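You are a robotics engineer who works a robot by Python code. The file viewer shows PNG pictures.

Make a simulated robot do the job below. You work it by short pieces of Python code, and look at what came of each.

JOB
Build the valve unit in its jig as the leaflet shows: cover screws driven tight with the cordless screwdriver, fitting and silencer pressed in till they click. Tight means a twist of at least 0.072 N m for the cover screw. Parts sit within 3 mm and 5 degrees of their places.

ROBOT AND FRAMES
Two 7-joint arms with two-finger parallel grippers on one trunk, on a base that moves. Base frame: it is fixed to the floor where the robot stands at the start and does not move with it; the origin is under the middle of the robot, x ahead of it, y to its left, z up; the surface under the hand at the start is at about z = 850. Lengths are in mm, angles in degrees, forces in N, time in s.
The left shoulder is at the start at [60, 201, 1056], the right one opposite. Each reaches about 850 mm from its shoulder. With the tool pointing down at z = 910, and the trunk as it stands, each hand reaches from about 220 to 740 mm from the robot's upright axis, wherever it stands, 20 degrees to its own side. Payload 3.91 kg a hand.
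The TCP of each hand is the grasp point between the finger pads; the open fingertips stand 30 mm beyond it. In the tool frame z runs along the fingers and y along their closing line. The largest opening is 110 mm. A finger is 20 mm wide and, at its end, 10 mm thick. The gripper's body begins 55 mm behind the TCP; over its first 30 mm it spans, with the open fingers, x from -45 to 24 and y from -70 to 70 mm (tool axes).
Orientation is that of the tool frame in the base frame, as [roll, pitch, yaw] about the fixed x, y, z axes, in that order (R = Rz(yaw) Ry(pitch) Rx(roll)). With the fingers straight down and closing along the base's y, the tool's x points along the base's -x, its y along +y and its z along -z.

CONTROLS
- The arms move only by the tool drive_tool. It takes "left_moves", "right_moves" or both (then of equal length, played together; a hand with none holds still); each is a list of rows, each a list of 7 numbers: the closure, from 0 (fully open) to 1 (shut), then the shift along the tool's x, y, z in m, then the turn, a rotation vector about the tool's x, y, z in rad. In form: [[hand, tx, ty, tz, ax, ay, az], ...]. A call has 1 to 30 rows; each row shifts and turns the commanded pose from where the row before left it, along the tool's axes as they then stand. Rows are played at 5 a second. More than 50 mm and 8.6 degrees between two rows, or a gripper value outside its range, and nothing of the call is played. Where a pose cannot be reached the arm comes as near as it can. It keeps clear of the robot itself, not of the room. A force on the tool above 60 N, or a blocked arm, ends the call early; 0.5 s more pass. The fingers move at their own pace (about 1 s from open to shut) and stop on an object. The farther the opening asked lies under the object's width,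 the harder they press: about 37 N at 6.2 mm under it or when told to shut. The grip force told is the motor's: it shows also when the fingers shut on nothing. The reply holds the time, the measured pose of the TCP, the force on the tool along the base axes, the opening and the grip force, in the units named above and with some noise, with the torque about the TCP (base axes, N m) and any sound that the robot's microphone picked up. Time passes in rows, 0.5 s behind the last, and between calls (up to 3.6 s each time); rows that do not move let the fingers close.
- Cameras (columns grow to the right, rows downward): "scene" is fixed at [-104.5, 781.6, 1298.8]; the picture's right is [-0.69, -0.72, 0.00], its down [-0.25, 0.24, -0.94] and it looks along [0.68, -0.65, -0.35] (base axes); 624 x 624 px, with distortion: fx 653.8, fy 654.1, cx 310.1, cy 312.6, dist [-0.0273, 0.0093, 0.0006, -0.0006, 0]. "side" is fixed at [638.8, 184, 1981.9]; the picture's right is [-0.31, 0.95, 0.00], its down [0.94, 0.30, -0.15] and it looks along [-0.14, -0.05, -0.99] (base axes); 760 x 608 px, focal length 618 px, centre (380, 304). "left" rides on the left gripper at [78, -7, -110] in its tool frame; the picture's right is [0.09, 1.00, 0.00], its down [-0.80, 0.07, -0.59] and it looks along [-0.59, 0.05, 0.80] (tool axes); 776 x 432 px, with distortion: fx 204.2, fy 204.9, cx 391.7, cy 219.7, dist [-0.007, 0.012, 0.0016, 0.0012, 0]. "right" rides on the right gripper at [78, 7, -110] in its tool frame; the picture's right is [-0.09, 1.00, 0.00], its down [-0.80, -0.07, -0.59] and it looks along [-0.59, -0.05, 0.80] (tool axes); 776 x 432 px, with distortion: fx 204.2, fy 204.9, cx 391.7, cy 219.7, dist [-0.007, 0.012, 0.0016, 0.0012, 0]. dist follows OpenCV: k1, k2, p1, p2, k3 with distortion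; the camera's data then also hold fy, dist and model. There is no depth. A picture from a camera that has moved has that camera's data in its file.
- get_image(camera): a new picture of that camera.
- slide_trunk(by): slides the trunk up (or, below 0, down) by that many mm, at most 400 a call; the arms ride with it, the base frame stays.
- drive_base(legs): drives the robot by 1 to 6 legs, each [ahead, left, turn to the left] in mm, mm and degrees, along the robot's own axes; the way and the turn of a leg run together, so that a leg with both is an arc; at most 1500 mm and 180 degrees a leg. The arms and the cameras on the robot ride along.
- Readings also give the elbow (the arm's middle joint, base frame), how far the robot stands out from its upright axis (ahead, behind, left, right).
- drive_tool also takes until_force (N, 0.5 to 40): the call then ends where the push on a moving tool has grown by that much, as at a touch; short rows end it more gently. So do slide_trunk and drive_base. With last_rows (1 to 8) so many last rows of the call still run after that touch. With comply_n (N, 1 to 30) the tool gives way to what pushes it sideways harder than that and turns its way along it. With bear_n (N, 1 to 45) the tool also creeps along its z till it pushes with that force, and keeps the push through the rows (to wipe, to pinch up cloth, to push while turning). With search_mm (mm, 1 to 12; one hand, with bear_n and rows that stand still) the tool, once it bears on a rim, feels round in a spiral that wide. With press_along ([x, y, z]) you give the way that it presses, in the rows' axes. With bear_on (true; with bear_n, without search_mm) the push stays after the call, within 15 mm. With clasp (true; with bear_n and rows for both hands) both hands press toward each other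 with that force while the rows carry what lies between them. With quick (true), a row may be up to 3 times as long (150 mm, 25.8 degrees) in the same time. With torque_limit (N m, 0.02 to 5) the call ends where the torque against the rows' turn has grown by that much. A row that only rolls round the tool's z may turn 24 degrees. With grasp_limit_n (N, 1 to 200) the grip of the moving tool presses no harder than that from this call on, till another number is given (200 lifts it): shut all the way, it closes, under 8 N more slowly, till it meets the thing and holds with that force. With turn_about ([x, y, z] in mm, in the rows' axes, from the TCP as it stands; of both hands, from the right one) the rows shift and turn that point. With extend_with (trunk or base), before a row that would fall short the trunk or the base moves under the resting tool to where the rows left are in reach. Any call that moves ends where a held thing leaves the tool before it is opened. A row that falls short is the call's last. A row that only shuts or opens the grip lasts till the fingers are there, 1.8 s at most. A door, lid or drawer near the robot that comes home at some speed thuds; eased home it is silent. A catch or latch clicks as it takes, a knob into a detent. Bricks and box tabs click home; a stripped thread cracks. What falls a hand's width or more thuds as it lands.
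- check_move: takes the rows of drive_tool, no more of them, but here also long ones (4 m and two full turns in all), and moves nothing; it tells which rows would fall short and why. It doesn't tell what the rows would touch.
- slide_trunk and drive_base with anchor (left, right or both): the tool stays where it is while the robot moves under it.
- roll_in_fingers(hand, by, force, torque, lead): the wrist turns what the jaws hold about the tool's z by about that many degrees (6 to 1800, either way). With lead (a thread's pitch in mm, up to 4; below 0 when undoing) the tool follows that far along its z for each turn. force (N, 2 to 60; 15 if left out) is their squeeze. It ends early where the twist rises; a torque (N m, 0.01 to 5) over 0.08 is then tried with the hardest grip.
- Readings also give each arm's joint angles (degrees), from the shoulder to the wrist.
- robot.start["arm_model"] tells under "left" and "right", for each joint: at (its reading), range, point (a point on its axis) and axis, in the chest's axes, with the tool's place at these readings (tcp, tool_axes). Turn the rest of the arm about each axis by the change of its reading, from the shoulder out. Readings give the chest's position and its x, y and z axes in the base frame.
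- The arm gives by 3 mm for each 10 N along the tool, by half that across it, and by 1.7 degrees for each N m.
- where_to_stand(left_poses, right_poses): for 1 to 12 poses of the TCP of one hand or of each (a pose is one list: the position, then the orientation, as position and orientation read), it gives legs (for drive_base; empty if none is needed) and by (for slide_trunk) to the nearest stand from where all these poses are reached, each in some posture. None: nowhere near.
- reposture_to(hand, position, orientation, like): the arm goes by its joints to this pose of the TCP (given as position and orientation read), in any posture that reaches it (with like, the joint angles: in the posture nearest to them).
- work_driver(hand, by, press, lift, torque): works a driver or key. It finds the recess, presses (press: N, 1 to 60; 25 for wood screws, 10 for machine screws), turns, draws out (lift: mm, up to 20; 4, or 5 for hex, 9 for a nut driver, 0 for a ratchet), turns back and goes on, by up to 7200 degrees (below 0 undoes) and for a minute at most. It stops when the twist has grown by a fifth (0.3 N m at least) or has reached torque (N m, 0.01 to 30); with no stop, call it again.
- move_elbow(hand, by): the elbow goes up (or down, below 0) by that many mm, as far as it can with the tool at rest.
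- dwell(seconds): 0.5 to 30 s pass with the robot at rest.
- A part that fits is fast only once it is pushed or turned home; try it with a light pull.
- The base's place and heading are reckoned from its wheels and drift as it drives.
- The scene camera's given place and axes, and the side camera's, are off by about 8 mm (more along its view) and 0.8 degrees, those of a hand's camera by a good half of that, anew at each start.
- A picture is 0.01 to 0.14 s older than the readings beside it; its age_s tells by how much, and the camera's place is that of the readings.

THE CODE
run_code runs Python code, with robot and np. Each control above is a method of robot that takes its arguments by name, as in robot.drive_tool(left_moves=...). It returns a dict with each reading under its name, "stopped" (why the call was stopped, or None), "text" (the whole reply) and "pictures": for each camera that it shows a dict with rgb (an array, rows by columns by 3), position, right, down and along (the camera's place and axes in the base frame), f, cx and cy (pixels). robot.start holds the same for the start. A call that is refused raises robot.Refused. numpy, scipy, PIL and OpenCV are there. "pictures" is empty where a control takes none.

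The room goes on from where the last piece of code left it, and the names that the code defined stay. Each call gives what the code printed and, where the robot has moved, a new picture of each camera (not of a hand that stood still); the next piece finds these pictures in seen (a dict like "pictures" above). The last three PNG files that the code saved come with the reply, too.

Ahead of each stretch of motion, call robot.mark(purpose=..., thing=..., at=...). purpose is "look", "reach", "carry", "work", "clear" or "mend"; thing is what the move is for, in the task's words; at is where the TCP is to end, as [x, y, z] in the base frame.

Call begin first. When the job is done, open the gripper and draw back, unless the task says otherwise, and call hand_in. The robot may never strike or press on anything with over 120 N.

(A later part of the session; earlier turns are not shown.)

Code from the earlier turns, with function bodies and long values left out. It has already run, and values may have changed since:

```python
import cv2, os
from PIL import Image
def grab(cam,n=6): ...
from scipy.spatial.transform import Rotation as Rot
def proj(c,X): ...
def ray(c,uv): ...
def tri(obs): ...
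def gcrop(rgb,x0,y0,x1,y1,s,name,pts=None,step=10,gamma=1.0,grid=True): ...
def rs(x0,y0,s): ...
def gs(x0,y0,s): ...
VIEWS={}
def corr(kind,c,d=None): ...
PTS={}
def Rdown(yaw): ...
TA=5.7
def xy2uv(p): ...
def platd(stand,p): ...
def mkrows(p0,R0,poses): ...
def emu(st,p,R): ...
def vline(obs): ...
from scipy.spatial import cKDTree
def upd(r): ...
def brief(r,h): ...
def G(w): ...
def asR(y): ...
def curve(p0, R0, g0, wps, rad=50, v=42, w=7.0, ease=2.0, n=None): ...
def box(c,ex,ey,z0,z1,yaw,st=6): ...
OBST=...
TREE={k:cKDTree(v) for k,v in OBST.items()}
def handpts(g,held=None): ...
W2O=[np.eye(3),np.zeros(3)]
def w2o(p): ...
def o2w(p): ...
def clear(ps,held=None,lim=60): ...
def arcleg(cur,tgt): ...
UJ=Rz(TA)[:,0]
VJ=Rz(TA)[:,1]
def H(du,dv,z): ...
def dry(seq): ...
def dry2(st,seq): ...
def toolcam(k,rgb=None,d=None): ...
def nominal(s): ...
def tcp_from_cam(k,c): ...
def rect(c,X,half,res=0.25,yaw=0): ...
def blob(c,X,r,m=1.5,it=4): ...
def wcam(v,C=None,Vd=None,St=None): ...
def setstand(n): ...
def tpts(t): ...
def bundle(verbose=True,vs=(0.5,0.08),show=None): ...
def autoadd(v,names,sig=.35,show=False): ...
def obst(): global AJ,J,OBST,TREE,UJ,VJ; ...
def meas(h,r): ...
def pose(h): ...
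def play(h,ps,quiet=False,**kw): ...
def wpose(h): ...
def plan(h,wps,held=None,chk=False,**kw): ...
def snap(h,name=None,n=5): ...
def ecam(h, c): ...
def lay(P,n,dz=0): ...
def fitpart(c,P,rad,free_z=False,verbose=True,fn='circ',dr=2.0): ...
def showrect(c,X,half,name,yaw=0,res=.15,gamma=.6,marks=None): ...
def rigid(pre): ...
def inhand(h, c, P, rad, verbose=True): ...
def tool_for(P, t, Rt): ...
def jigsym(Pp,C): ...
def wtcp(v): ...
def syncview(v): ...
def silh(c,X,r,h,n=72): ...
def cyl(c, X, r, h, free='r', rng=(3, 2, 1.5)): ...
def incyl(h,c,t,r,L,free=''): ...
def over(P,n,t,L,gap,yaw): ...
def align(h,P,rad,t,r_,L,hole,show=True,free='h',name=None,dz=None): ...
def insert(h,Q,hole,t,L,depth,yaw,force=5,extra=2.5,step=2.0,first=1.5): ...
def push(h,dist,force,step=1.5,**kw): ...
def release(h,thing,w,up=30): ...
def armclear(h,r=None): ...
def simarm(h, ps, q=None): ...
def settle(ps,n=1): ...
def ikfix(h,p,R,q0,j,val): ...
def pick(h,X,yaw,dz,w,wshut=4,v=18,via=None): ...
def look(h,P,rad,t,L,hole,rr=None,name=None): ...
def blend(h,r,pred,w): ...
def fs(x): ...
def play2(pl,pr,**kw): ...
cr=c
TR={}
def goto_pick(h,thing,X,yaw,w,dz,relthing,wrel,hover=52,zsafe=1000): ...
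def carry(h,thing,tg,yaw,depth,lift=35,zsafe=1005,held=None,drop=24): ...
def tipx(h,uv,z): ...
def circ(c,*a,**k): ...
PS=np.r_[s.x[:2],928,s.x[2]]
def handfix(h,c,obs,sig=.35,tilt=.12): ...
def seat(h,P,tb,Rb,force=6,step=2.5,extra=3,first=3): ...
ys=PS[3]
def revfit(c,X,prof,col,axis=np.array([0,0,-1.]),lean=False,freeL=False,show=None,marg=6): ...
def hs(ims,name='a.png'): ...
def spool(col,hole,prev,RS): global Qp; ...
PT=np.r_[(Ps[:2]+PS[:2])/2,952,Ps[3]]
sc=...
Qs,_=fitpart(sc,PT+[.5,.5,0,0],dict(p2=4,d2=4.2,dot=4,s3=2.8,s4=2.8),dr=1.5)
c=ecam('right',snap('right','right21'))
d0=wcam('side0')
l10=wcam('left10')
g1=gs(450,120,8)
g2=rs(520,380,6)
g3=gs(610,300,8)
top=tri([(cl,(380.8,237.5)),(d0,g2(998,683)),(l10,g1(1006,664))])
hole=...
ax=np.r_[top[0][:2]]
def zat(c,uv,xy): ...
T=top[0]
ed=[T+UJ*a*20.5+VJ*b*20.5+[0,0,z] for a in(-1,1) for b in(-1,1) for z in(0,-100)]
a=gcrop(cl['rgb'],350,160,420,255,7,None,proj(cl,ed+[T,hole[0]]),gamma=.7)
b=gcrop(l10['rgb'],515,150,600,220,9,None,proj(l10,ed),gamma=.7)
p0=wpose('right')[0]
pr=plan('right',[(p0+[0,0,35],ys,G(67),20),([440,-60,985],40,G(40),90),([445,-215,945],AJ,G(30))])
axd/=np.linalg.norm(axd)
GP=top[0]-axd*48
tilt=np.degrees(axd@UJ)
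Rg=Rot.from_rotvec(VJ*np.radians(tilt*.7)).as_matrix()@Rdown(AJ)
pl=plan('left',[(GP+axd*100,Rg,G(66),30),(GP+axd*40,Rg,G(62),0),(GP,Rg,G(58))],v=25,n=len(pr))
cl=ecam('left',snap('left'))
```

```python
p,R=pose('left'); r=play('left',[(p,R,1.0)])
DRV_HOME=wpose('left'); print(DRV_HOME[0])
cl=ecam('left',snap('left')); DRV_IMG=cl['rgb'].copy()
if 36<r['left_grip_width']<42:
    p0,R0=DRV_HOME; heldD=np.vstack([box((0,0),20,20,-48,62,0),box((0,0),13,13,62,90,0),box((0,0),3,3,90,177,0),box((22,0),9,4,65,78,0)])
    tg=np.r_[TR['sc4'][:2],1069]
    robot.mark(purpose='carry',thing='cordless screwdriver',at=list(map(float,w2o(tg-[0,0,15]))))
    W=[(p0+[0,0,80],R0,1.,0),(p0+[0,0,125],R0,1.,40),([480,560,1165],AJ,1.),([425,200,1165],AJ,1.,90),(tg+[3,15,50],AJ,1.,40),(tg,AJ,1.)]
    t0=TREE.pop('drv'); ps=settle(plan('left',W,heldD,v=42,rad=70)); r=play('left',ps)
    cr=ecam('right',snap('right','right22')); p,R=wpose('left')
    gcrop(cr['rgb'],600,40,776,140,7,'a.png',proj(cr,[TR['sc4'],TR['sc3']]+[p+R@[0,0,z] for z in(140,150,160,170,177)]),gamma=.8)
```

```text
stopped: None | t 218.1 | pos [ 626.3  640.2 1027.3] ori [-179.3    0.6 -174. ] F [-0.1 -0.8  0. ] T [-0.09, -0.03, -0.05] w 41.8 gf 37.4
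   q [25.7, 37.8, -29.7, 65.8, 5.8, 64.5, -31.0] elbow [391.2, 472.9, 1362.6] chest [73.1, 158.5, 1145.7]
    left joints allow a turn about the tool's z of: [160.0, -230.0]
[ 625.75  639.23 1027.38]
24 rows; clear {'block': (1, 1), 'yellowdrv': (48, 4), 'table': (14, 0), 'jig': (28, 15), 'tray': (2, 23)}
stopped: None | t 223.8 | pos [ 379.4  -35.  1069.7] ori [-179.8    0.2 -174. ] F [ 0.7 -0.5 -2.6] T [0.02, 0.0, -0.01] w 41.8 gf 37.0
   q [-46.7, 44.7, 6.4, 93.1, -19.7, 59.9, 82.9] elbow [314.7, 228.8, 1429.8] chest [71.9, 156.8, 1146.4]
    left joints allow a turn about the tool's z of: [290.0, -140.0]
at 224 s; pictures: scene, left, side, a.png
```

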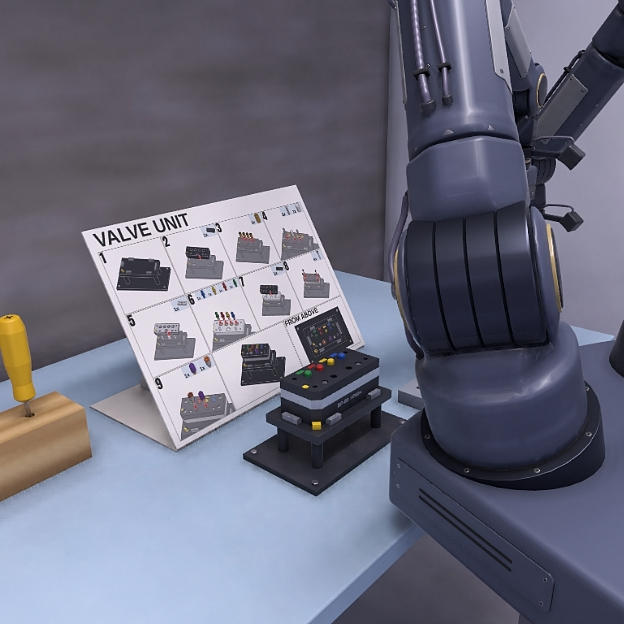

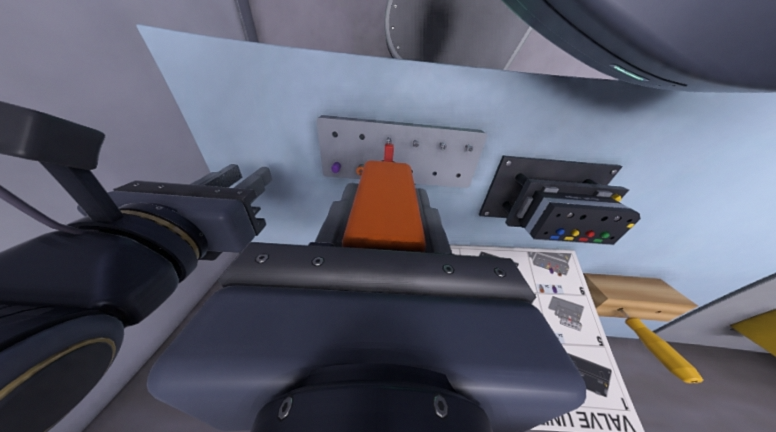

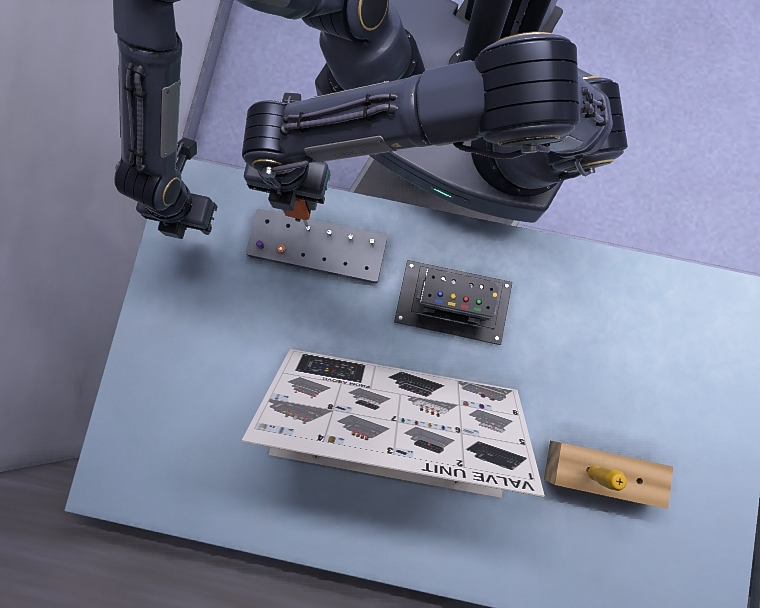

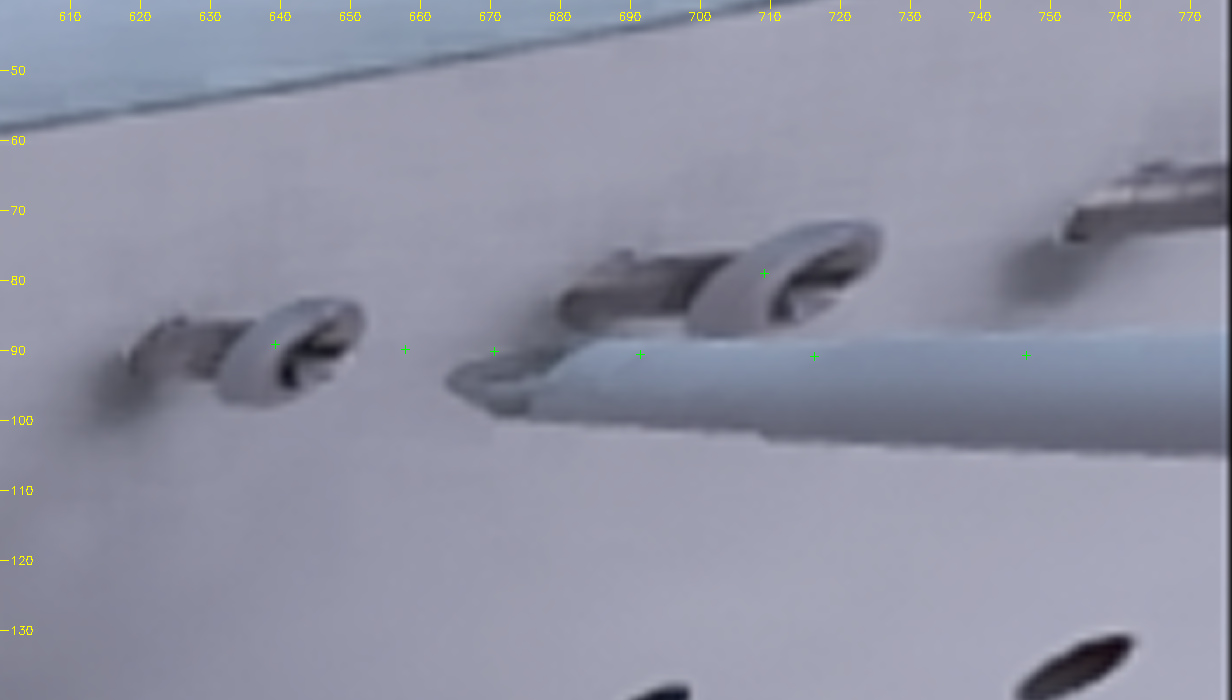

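```python
s1=corr('side',grab('side',8)); cl=ecam('left',snap('left','left22'))
a=gcrop(s1['rgb'],285,205,335,245,12,None,proj(s1,[TR['sc4'],TR['sc3']]+[p+R@[0,0,z] for z in(150,177)]),gamma=.8)
b=gcrop(cl['rgb'],370,125,480,165,8,None,proj(cl,[TR[n] for n in('sc1','sc2','sc3','sc4')]+[p+R@[0,0,177]]),gamma=.8); hs([a,b])
print(proj(cr,[p+R@[0,0,z] for z in(150,160,170,177,180)]))
HO={n:np.r_[TR[n][:2],865.9] for n in TR}
for cam,nm,ns in[(s1,'side',('pin1','pin2','yellow','green','blue','red')),(cr,'right',('pin1','pin2','yellow','green','blue')),(cl,'left',('pin1','pin2','blue','red'))]:
    print(nm,[(n,(blob(cam,HO[n],4.3 if 'pin' in n else 3.6,m=2)[1]-HO[n])[:2].round(1).tolist()) for n in ns])
```

```text
[[716.26  90.82]
 [691.44  90.6 ]
 [670.6   90.19]
 [657.84  89.84]
 [652.77  89.68]]
side [('pin1', [-0.2, -0.1]), ('pin2', [-0.1, -0.5]), ('yellow', [0.2, -0.4]), ('green', [-0.2, 0.1]), ('blue', [-0.1, 0.0]), ('red', [-0.2, 0.4])]
right [('pin1', [0.9, 4.0]), ('pin2', [1.2, 3.3]), ('yellow', [1.3, 4.0]), ('green', [-1.9, 4.0]), ('blue', [-1.9, 3.5])]
left [('pin1', [-0.3, 1.1]), ('pin2', [-0.3, 0.7]), ('blue', [-0.0, 1.4]), ('red', [-0.1, 1.7])]
at 224 s; pictures: a.png
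```

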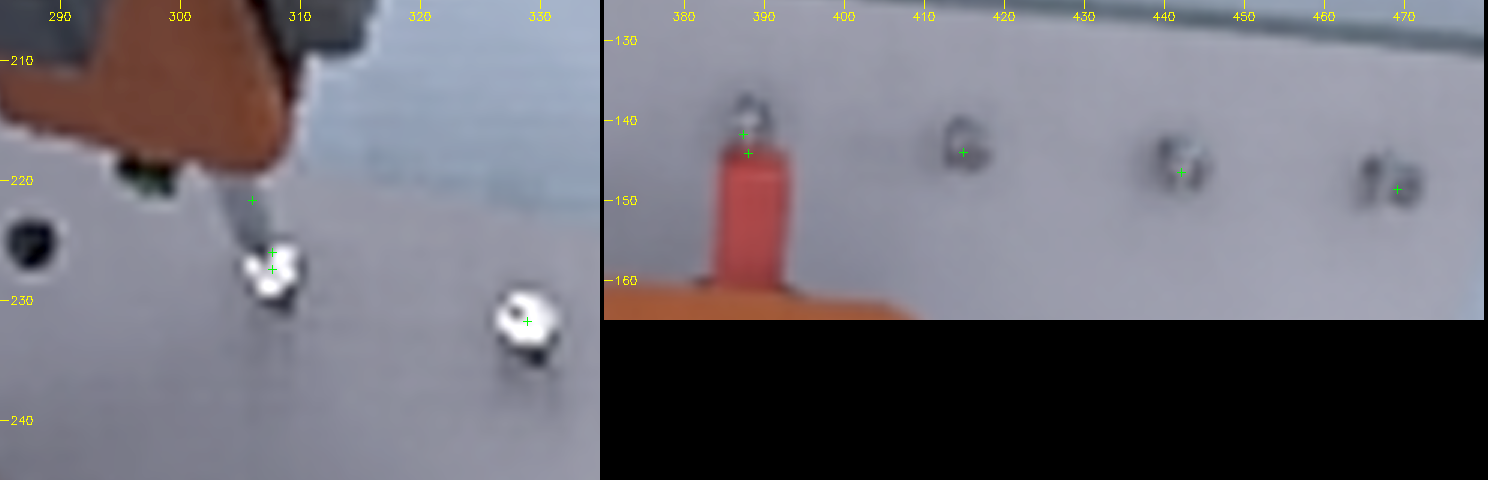

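```python
def trayfix(h,c,ns,tilt=.15,extra=[]):
    ob=[]
    for n in ns:
        rr=4.3 if 'pin' in n else 3.6
        o=blob(c,HO[n],rr,m=3.5,it=6); o=blob(c,o[1],rr,m=1.5); ob.append((HO[n],o[0]))
    handfix(h,c,ob+extra,sig=.3,tilt=tilt); return ecam(h,c)
cr=trayfix('right',cr,('pin1','pin2','yellow','green','blue'),tilt=.3)
cl=trayfix('left',cl,('pin1','pin2','blue','red'))
p,R=wpose('left')
h4=tri([(cr,(645,90.3)),(s1,(307.7,227.5))]); h3=tri([(cr,(716,80.3)),(s1,(328.9,231.8))]); print('heads',h4,h3,TR['sc4'])
tip=tri([(cr,(664.5,94.4)),(s1,(306.8,225.8))]); print('tip',tip,R.T@(tip[0]-p))
def onplane(c,uv,p0,n):
    v=ray(c,uv)[0]; return c['position']+v*((p0-c['position'])@n)/(v@n)
for uv in[(664.5,94.4),(700,94.8),(770,96)]: print(R.T@(onplane(cr,uv,p,R[:,1])-p))
print(p,Rot.from_matrix(R).as_euler('xyz',degrees=True))
```

```text
hand fix [-1.24 -2.14 -2.02 -0.08 -0.11 -0.14] res [-0.2 -0.   0.1 -0.1  0.4 -0.1 -0.3  0.1  0.1  0.1]
hand fix [ 0.53 -0.99 -1.16 -0.02 -0.01  0.01] res [-0.1 -0.   0.1  0.   0.  -0.  -0.1 -0. ]
heads (array([376.71, -36.57, 881.67]), [array([-0.2,  0.2]), array([ 0., -0.])]) (array([372.62,   2.93, 881.6 ]), [array([ 0.4, -0.3]), array([-0. ,  0.1])]) [376.67 -36.59 881.94]
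tip (array([377.9 , -36.61, 895.  ]), [array([ 0.9, -0.8]), array([-0.1,  0.2])]) [ -0.6   -0.13 173.34]
[ -1.05   0.   173.66]
[ -0.63  -0.   156.89]
[ -0.8    0.   133.78]
[ 377.08  -36.32 1068.33] [-179.92    0.06 -174.17]
at 224 s; pictures: none, as the robot has not moved
```

```python
TIP=np.array([-.9,-.1,173.6])
def tipto(X,gap,yaw=None,tip=None):
    yaw=AJ if yaw is None else yaw
    return np.array(X)+[0,0,gap]-Rdown(yaw)@(TIP if tip is None else tip)
def wd(**kw):
    r=upd(robot.work_driver(hand='left',**kw)); blend('left',r,None,1); brief(r,'left'); return r
tg=tipto(h4[0],5.5)
robot.mark(purpose='reach',thing='cover screw',at=list(map(float,w2o(tg-[0,0,7]))))
r=play('left',settle(plan('left',[(tg,AJ,1.)],v=6)))
r=wd(by=360,press=6,lift=20)
cr=ecam('right',snap('right')); p,R=wpose('left')
gcrop(cr['rgb'],600,50,776,130,7,'a.png',proj(cr,[p+R@(TIP+[0,0,z]) for z in(0,20,30)]),gamma=.8);
```

```text
4 rows; clear {}
stopped: None | t 225.0 | pos [ 380.2  -36.9 1062.3] ori [ 179.5   -0.2 -173.9] F [-0.5 -0.5 -2.9] T [-0.01, -0.01, -0.03] w 41.8 gf 37.3
   q [-46.6, 45.7, 6.3, 93.1, -19.7, 59.3, 83.0] elbow [320.4, 223.3, 1430.1] chest [71.9, 156.7, 1146.4]
    left joints allow a turn about the tool's z of: [290.0, -140.0]
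stopped: the bit has found no recess | t 318.8 | pos [ 375.9  -36.  1056.2] ori [179.7  -0.1 120.1] F [ 0.2  0.1 -4. ] T [0.01, -0.02, 0.05] w 41.8 gf 37.4
   q [-38.2, 47.4, 18.9, 94.2, -30.2, 61.0, 25.5] elbow [351.4, 236.4, 1414.3] chest [71.9, 156.7, 1146.4]
    turned: 0.0 / stopped: the bit has found no recess
at 319 s; pictures: scene, right, left, side, a.png
```

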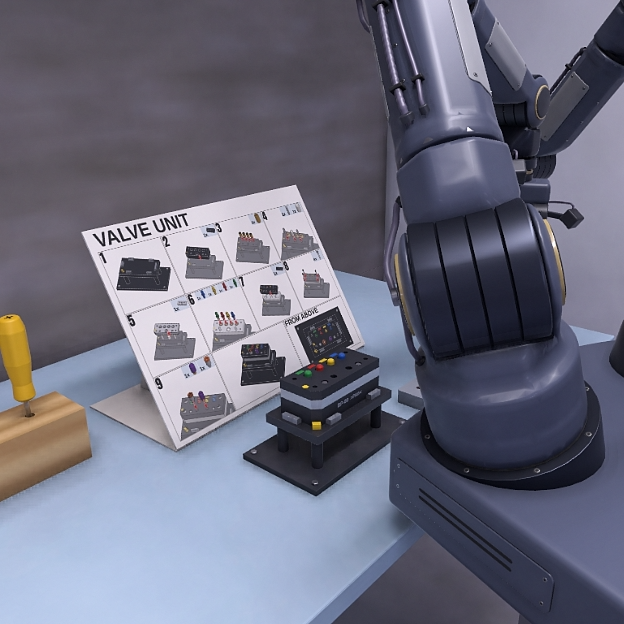

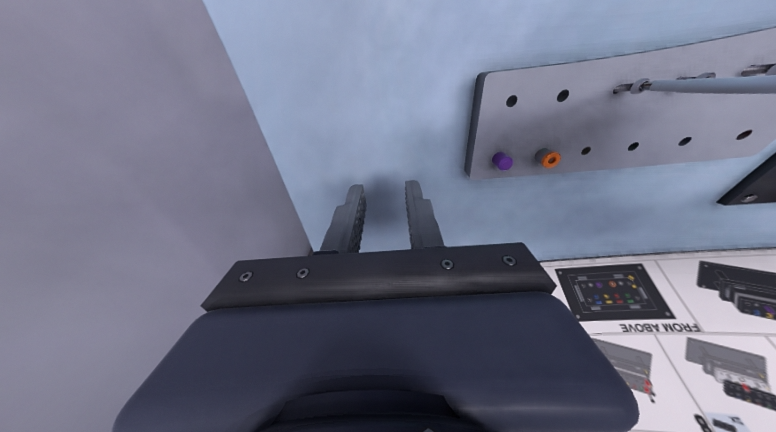

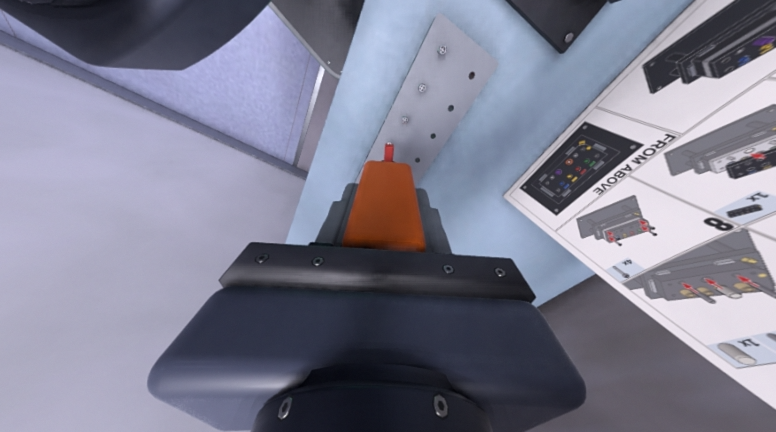

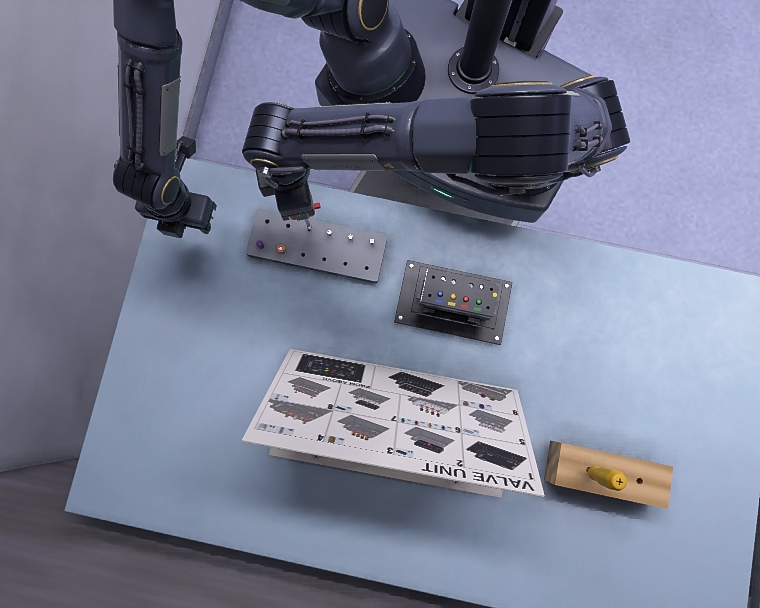

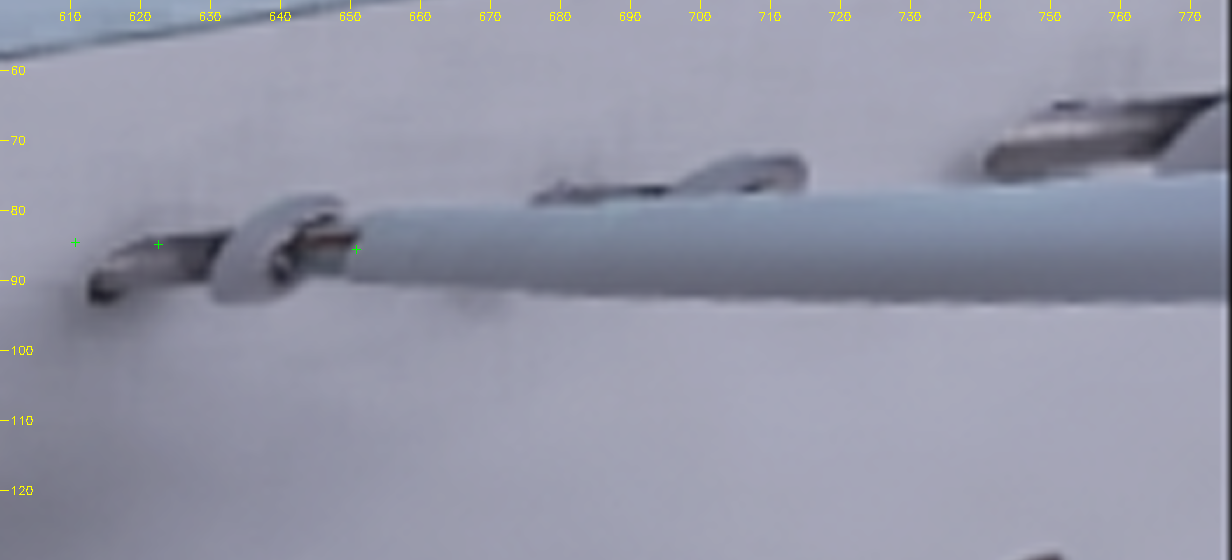

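```python
print(r['text'])
cr=trayfix('right',cr,('pin1','pin2','yellow','green','blue'),tilt=.3)
cl=trayfix('left',ecam('left',snap('left')),('yellow','green','blue','red'))
p,R=wpose('left'); print('tip',p+R@TIP,'head was',h4[0])
s1=corr('side',grab('side',8))
c22=wcam('right22')
a=gcrop(cr['rgb'],605,68,685,103,14,None,proj(cr,[p+R@TIP,h4[0],np.r_[h4[0][:2],865.9]]),gamma=.8)
b=gcrop(VIEWS['right22'][1]['rgb'],611,70,691,105,14,None,gamma=.8)
Image.fromarray(np.vstack([a,b])).save('a.png')
hs([gcrop(s1['rgb'],295,212,335,240,14,None,proj(s1,[p+R@TIP,h4[0]]),gamma=.9),gcrop(cl['rgb'],375,30,455,150,6,None,proj(cl,[p+R@TIP,h4[0]]),gamma=.9)],'b.png')
```

```text
clock: 318.8
left_position: [375.9, -36.0, 1056.2]
left_orientation: [179.7, -0.1, 120.1]
left_force: [0.2, 0.1, -4.0]
left_torque: [0.01, -0.02, 0.05]
left_grip_width: 41.8
left_finger_force: 37.4
left_joint angles: [-38.2, 47.4, 18.9, 94.2, -30.2, 61.0, 25.5]
left_elbow: [351.4, 236.4, 1414.3]
right_position: [447.4, -218.8, 951.8]
right_orientation: [180.0, -0.1, -174.0]
right_force: [-0.3, -0.5, -0.7]
right_torque: [0.03, 0.02, 0.0]
right_grip_width: 30.8
right_finger_force: 0.2
right_joint angles: [1.1, 35.3, -13.1, 105.0, -20.3, 37.8, -14.1]
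right_elbow: [253.6, -189.3, 1404.7]
trunk travel left (down, up): [-591.0, -1.0]
robot x, y, heading: [73.9, 157.8, -12.3]
stands out: [497.0, 287.0, 297.0, 360.0]
chest position: [71.9, 156.7, 1146.4]
chest axes: [[0.9764, -0.2158, -0.002], [0.2158, 0.9764, 0.001], [0.0018, -0.0014, 1.0]]
turned: 0.0
stopped: the bit has found no recess
hand fix [-0.11  1.96  3.89 -0.38 -0.24 -0.03] res [-0.  -0.1 -0.4 -0.1  1.   0.4  1.2  0.7 -4.1 -0.8]
hand fix [-0.32 -0.13 -2.31 -0.02  0.01  0.04] res [ 0.2 -0.1 -0.1  0.   0.  -0.  -0.1  0.1]
tip [373.63 -36.07 880.29] head was [376.71 -36.57 881.67]
at 319 s; pictures: a.png, b.png
```

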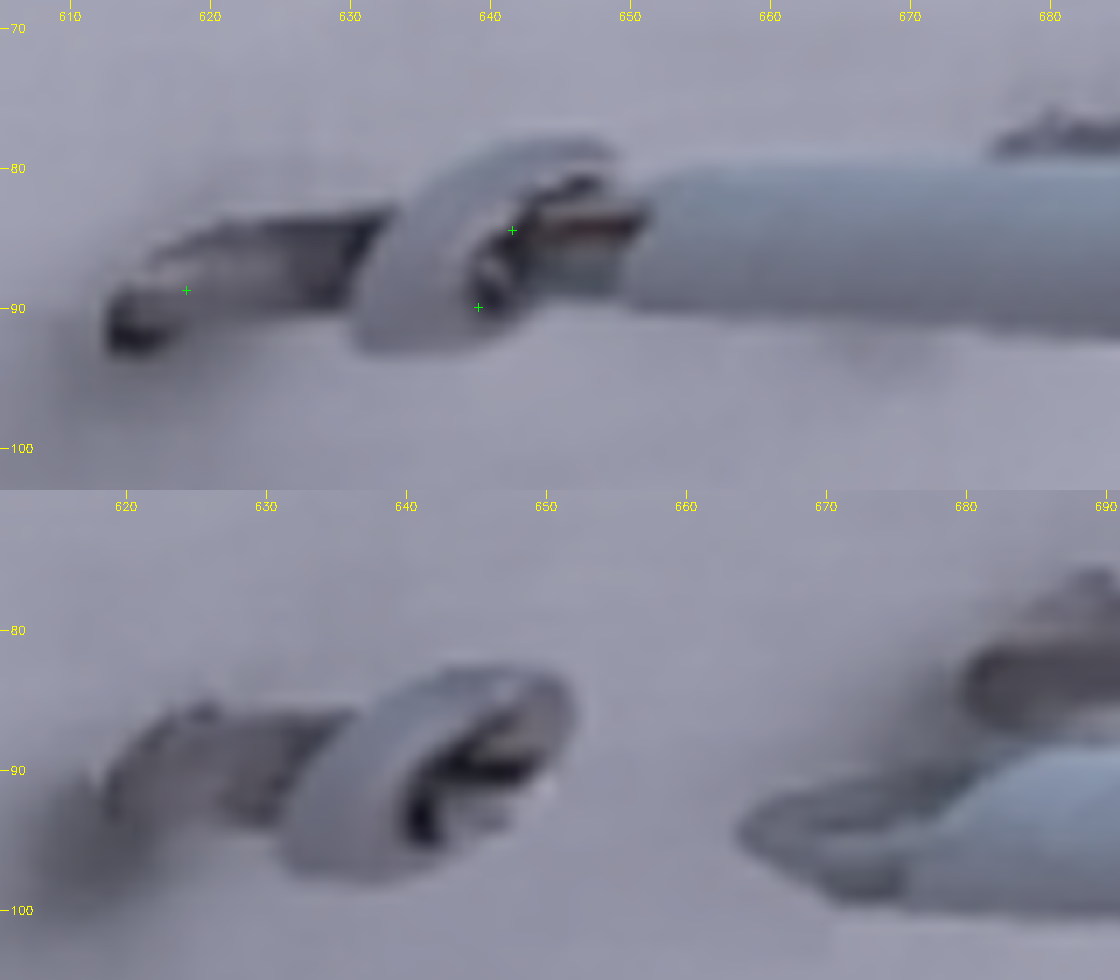

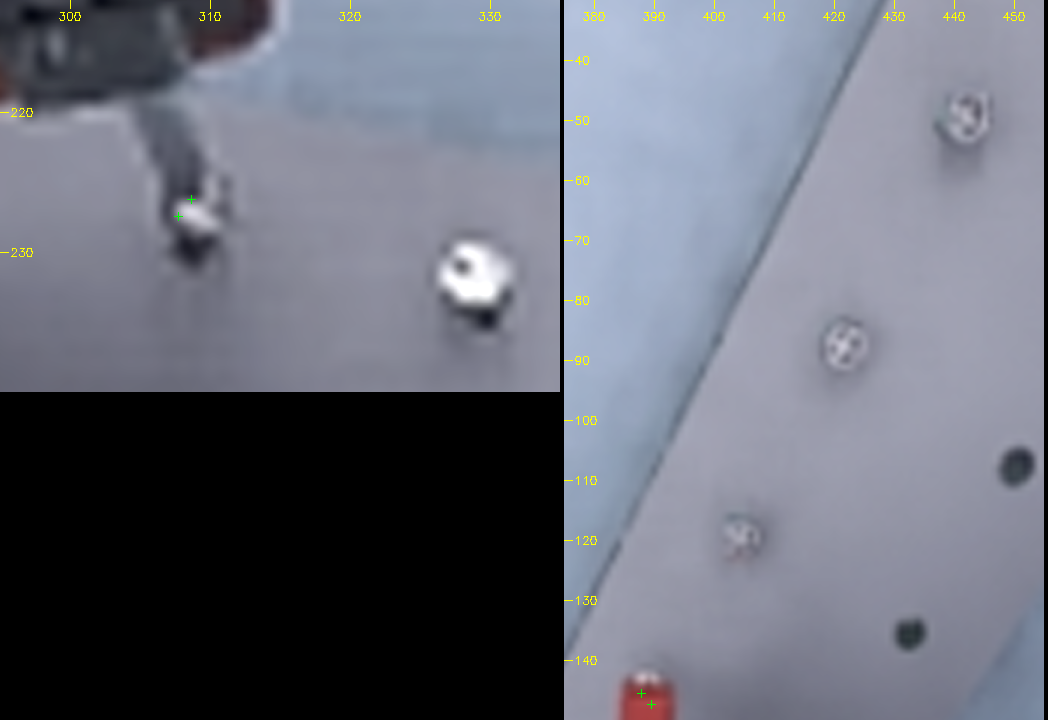

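```python
p,R=wpose('left'); yw=np.degrees(np.arctan2(-R[1,0],-R[0,0])); print(yw)
robot.mark(purpose='carry',thing='cover screw',at=list(map(float,w2o(p+[2.5,0,25]))))
t0=tipto(np.r_[h4[0][:2],880.3],0,yw)
r=play('left',[(w2o(t0+[0,0,z]),W2O[0]@Rdown(yw),1.) for z in(0,2,5,9,9)])
cr=ecam('right',snap('right')); p,R=wpose('left')
gcrop(cr['rgb'],605,68,705,103,12,'a.png',proj(cr,[p+R@TIP,h4[0],np.r_[h4[0][:2],865.9]]),gamma=.8);
```

```text
-60.05662427424804
stopped: None | t 319.9 | pos [ 378.6  -37.7 1063.9] ori [179.7  -0.1 120.1] F [-0.2 -0.3 -3.9] T [0.02, -0.01, 0.02] w 41.8 gf 37.2
   q [-38.1, 46.9, 19.2, 93.2, -29.7, 62.4, 24.7] elbow [349.9, 240.6, 1417.2] chest [71.9, 156.8, 1146.4]
    left joints allow a turn about the tool's z of: [220.0, -210.0]
at 320 s; pictures: scene, left, side, a.png
```

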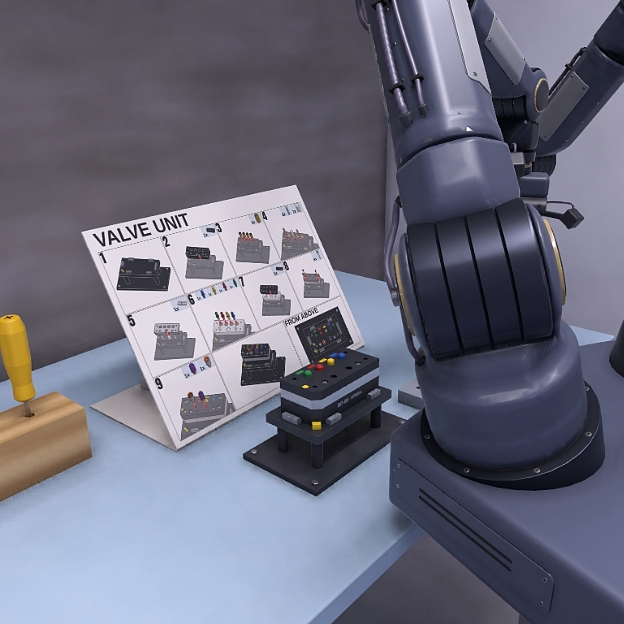

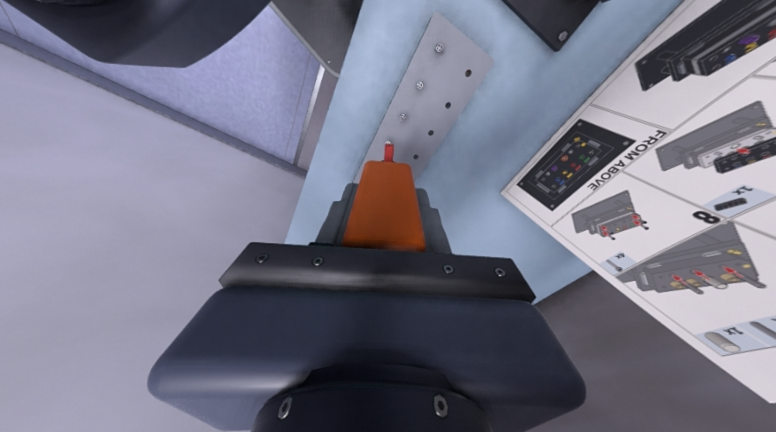

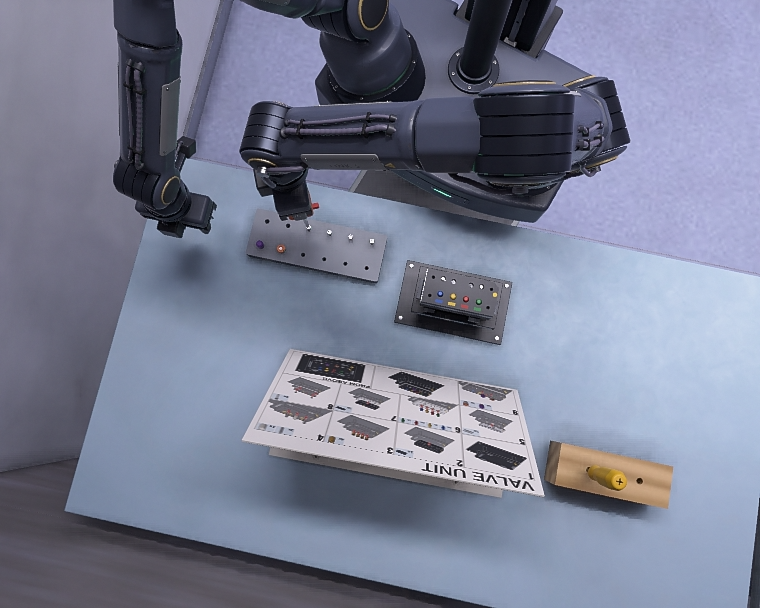

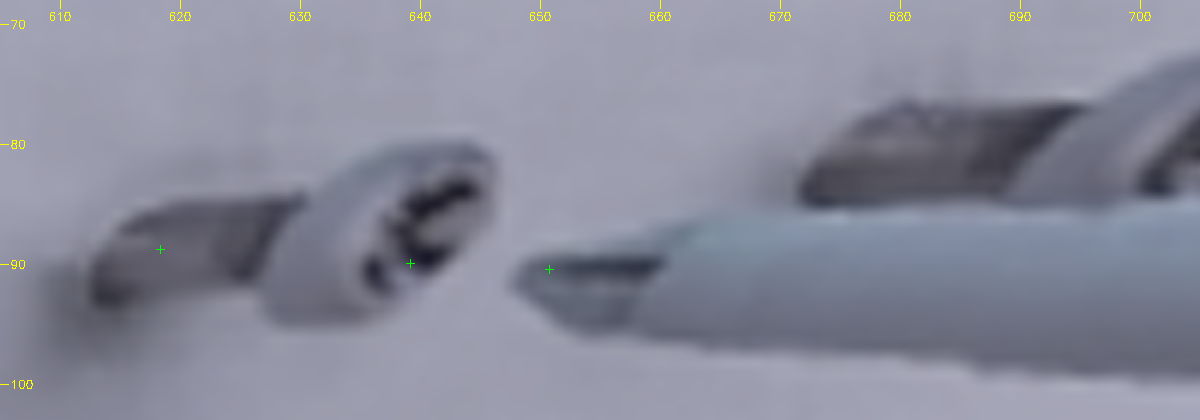

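```python
cr=ecam('right',snap('right',None,10))
cr=trayfix('right',cr,('pin1','pin2','yellow','green'),tilt=.25,extra=[])
cl=trayfix('left',ecam('left',snap('left',None,10)),('yellow','green','blue','red'))
s1=corr('side',grab('side',8)); p,R=wpose('left')
hh=tri([(cr,(640.2,86.8)),(s1,(308.2,226.8))]); print('head',hh,'tip by hand',p+R@TIP,'tip by right camera',onplane(cr,(647.8,91.3),p,np.array([0,1.,0])))
ims=[showrect(cr,hh[0],6,None,0,res=.03,gamma=.9)]
for n in('sc3','sc2','sc1'): ims.append(showrect(cl,np.r_[TR[n][:2],881.7],6,None,0,res=.03,gamma=.9))
hs(ims)
c17=wcam('right17')
hs([showrect(c17,np.r_[TR[n][:2],881.7],7,None,0,res=.035,gamma=1) for n in('sc4','sc3','sc2')]+[gcrop(s1['rgb'],298,214,318,236,18,None,proj(s1,[hh[0]]),gamma=.9)],'b.png')
```

```text
hand fix [-0.35 -1.36  1.44  0.19 -0.11  0.01] res [-0.2 -0.  -0.  -0.1  0.4 -0.1 -0.1  0.2]
hand fix [ 0.05  0.27 -0.89  0.01  0.   -0.01] res [ 0.  -0.2 -0.1  0.2  0.1  0.  -0.1 -0. ]
head (array([374.98, -36.19, 881.28]), [array([-0.3,  0.3]), array([ 0.1, -0.1])]) tip by hand [376.7  -36.69 888.76] tip by right camera [377.08 -36.08 888.17]
at 320 s; pictures: a.png, b.png
```

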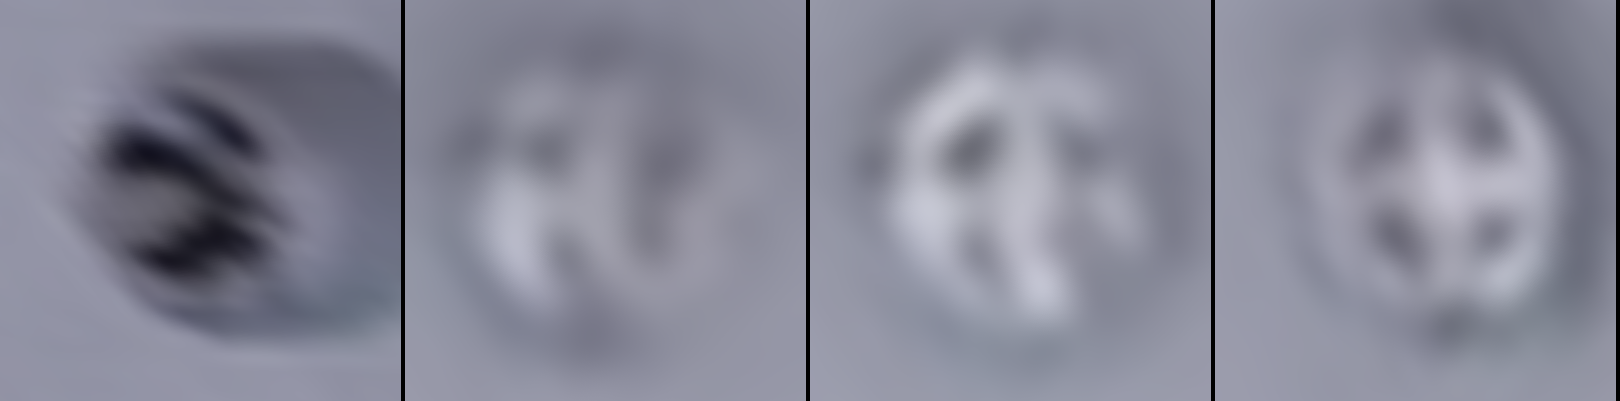

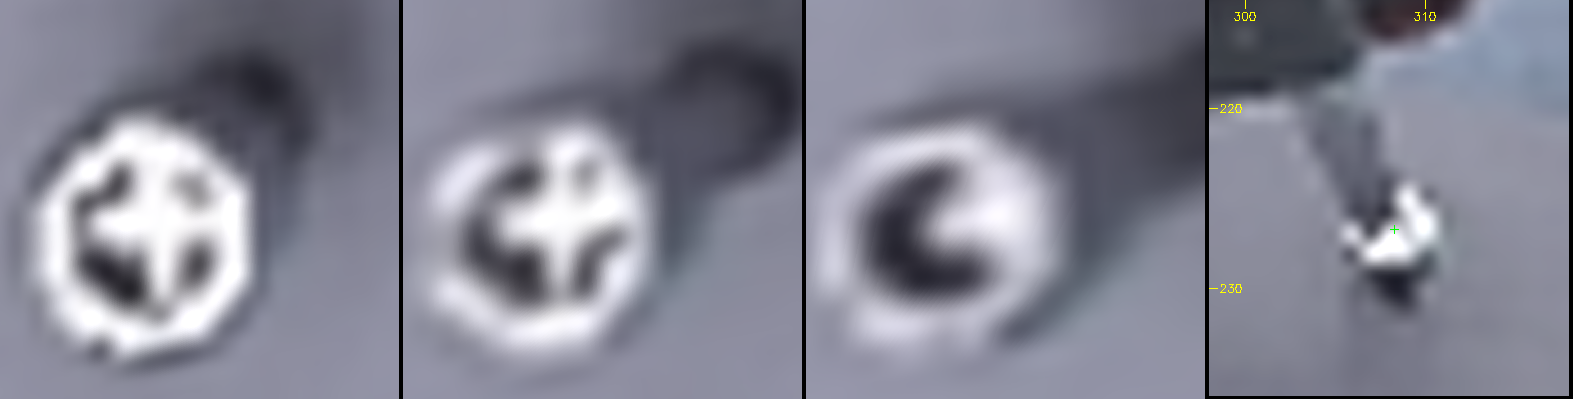

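```python
cl=snap('left',n=8); cr=snap('right',n=8)
Image.fromarray(cv2.resize(cl['rgb'],None,fx=2,fy=2,interpolation=cv2.INTER_CUBIC)).save('l.png')
Image.fromarray(cv2.resize(cr['rgb'],None,fx=2,fy=2,interpolation=cv2.INTER_CUBIC)).save('r.png')
gcrop(cr['rgb'],590,30,700,140,8,'rz.png')
print(wpose('left'),wpose('right'))
print(robot.start['text'] if 'text' in robot.start else robot.start.keys())
```

```text
(array([ 376.16,  -36.08, 1062.36]), array([[-0.5 ,  0.87,  0.  ],
       [ 0.87,  0.5 ,  0.  ],
       [ 0.  ,  0.  , -1.  ]])) (array([ 442.85, -218.03,  949.85]), array([[-1.  , -0.1 ,  0.01],
       [-0.1 ,  1.  , -0.01],
       [-0.01, -0.01, -1.  ]]))
clock: 0.0
left_position: [363.3, 257.5, 1173.8]
left_orientation: [-180.0, 0.0, 180.0]
left_force: [0.8, -0.2, -0.7]
left_torque: [0.01, -0.01, -0.01]
left_grip_width: 110.0
left_finger_force: 0.1
left_joint angles: [-10.5, -0.7, 0.4, 93.4, -19.7, 91.1, 11.1]
left_elbow: [54.4, 319.1, 1371.5]
right_position: [434.4, -101.1, 1147.3]
right_orientation: [179.9, 0.0, 179.9]
right_force: [-0.9, 0.2, 0.3]
right_torque: [-0.04, -0.01, 0.02]
right_grip_width: 110.0
right_finger_force: 0.1
right_joint angles: [-50.9, 22.8, -32.3, 83.2, -6.9, 84.3, 21.1]
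right_elbow: [144.6, -214.4, 1383.9]
trunk travel left (down, up): [-500.0, 90.0]
robot x, y, heading: [-1.9, -2.7, 0.4]
stands out: [482.0, 287.0, 386.0, 298.0]
chest position: [2.0, 1.0, 1057.0]
chest axes: [[1.0, 0.0, -0.0013], [0.0, 1.0, -0.0005], [0.0013, 0.0005, 1.0]]
at 320 s; pictures: l.png, r.png, rz.png
```

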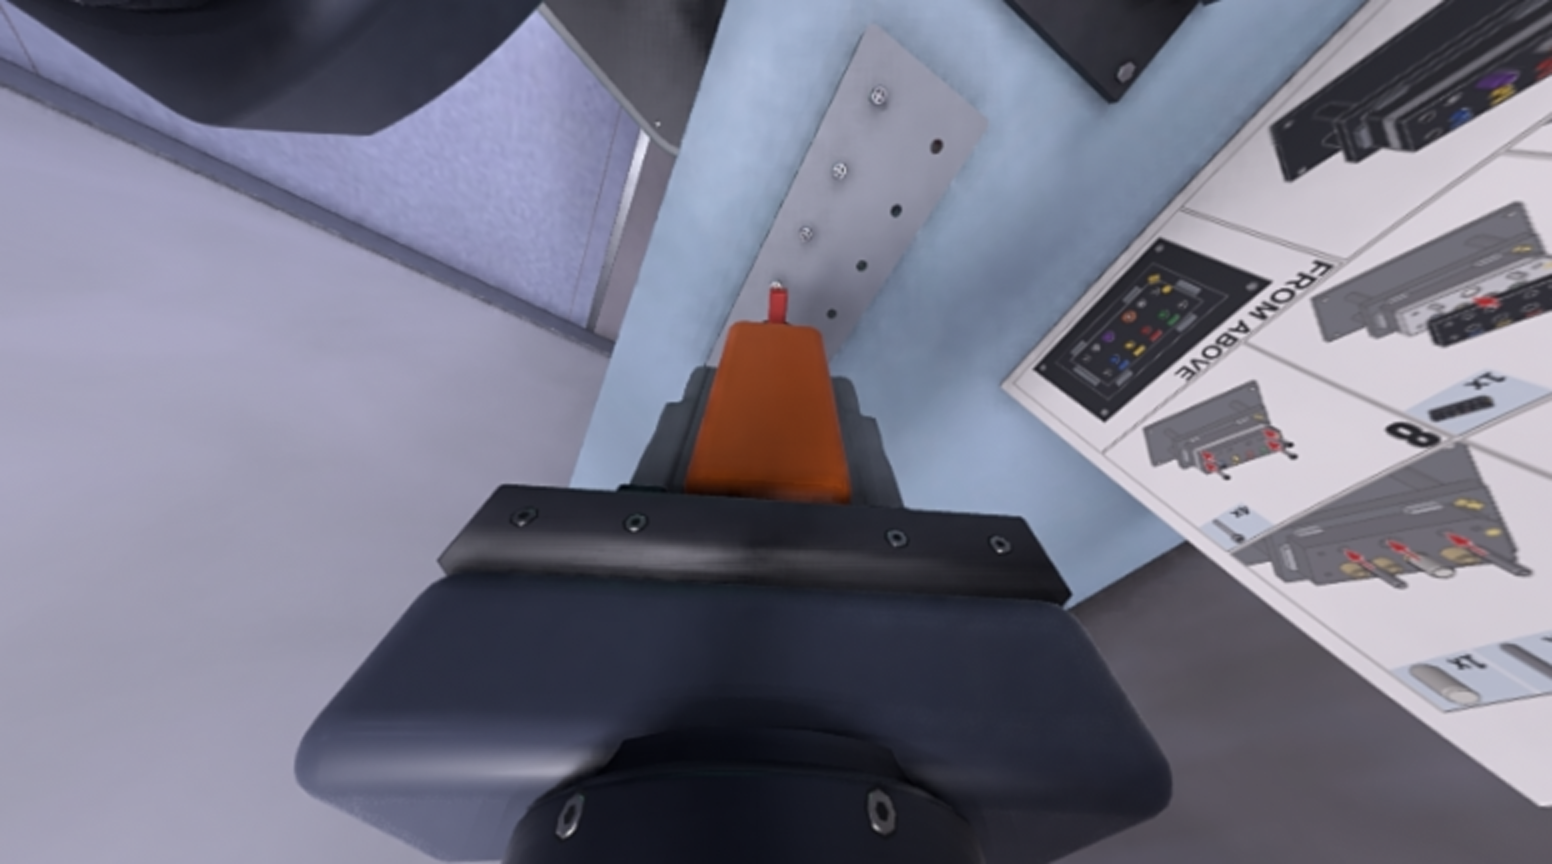

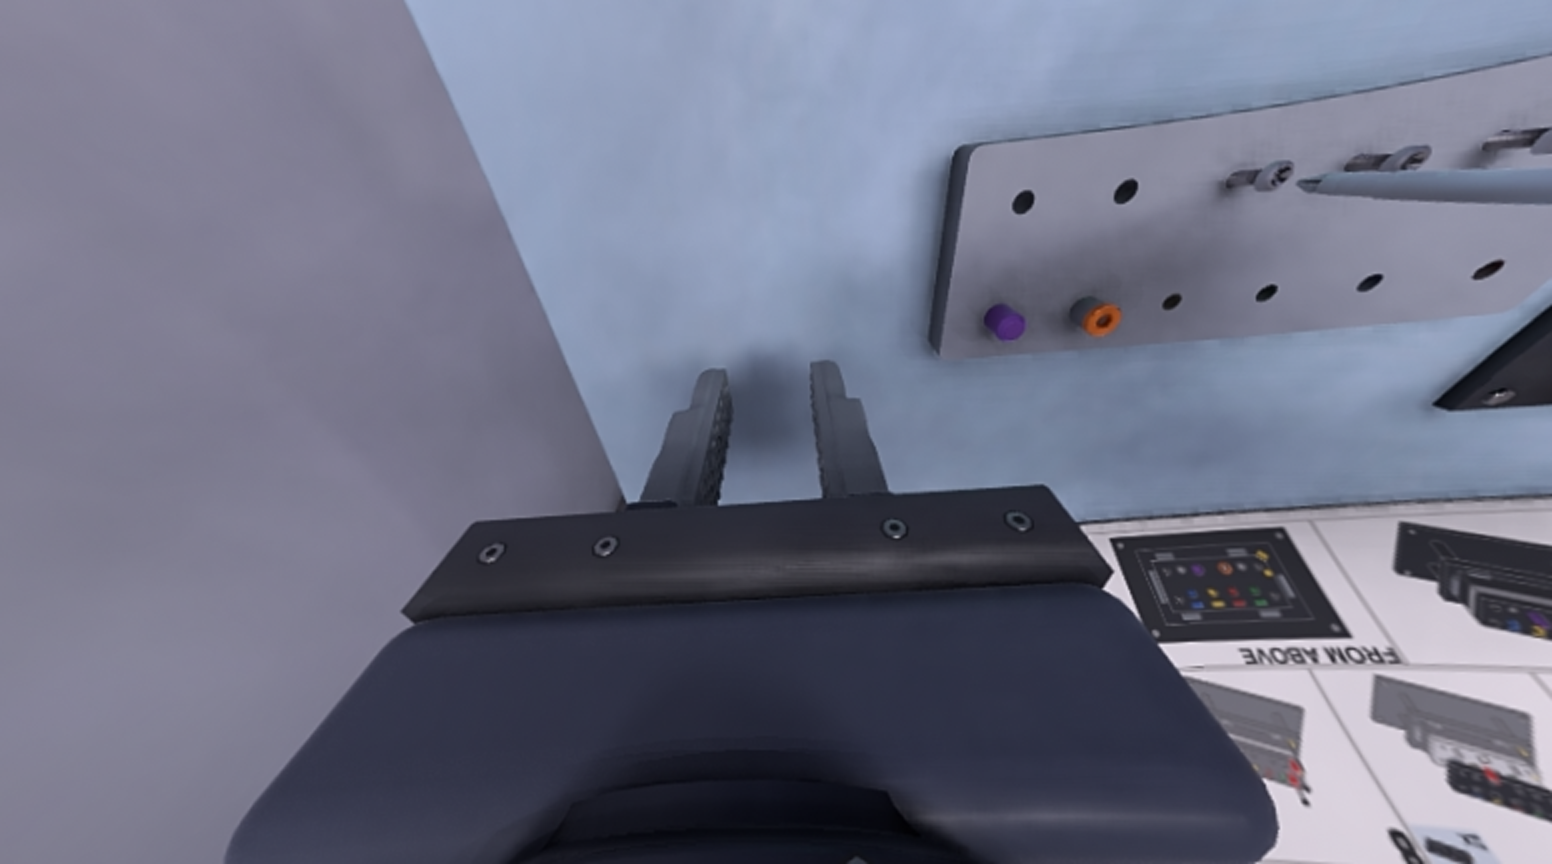

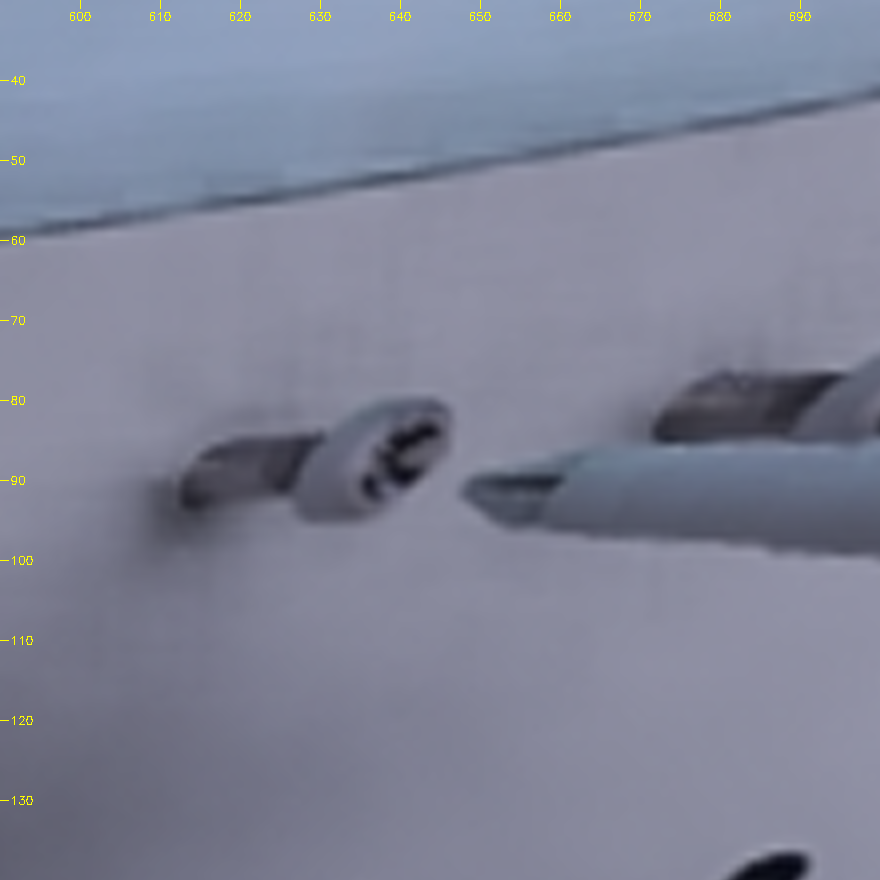

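```python
cr=snap('right',n=24); cl=snap('left',n=24)
gcrop(cl['rgb'],365,100,425,165,14,'lz.png',step=5)
gcrop(cr['rgb'],605,65,675,110,14,'rz.png',step=5,gamma=.8)
```

```text
at 320 s; pictures: lz.png, rz.png
```

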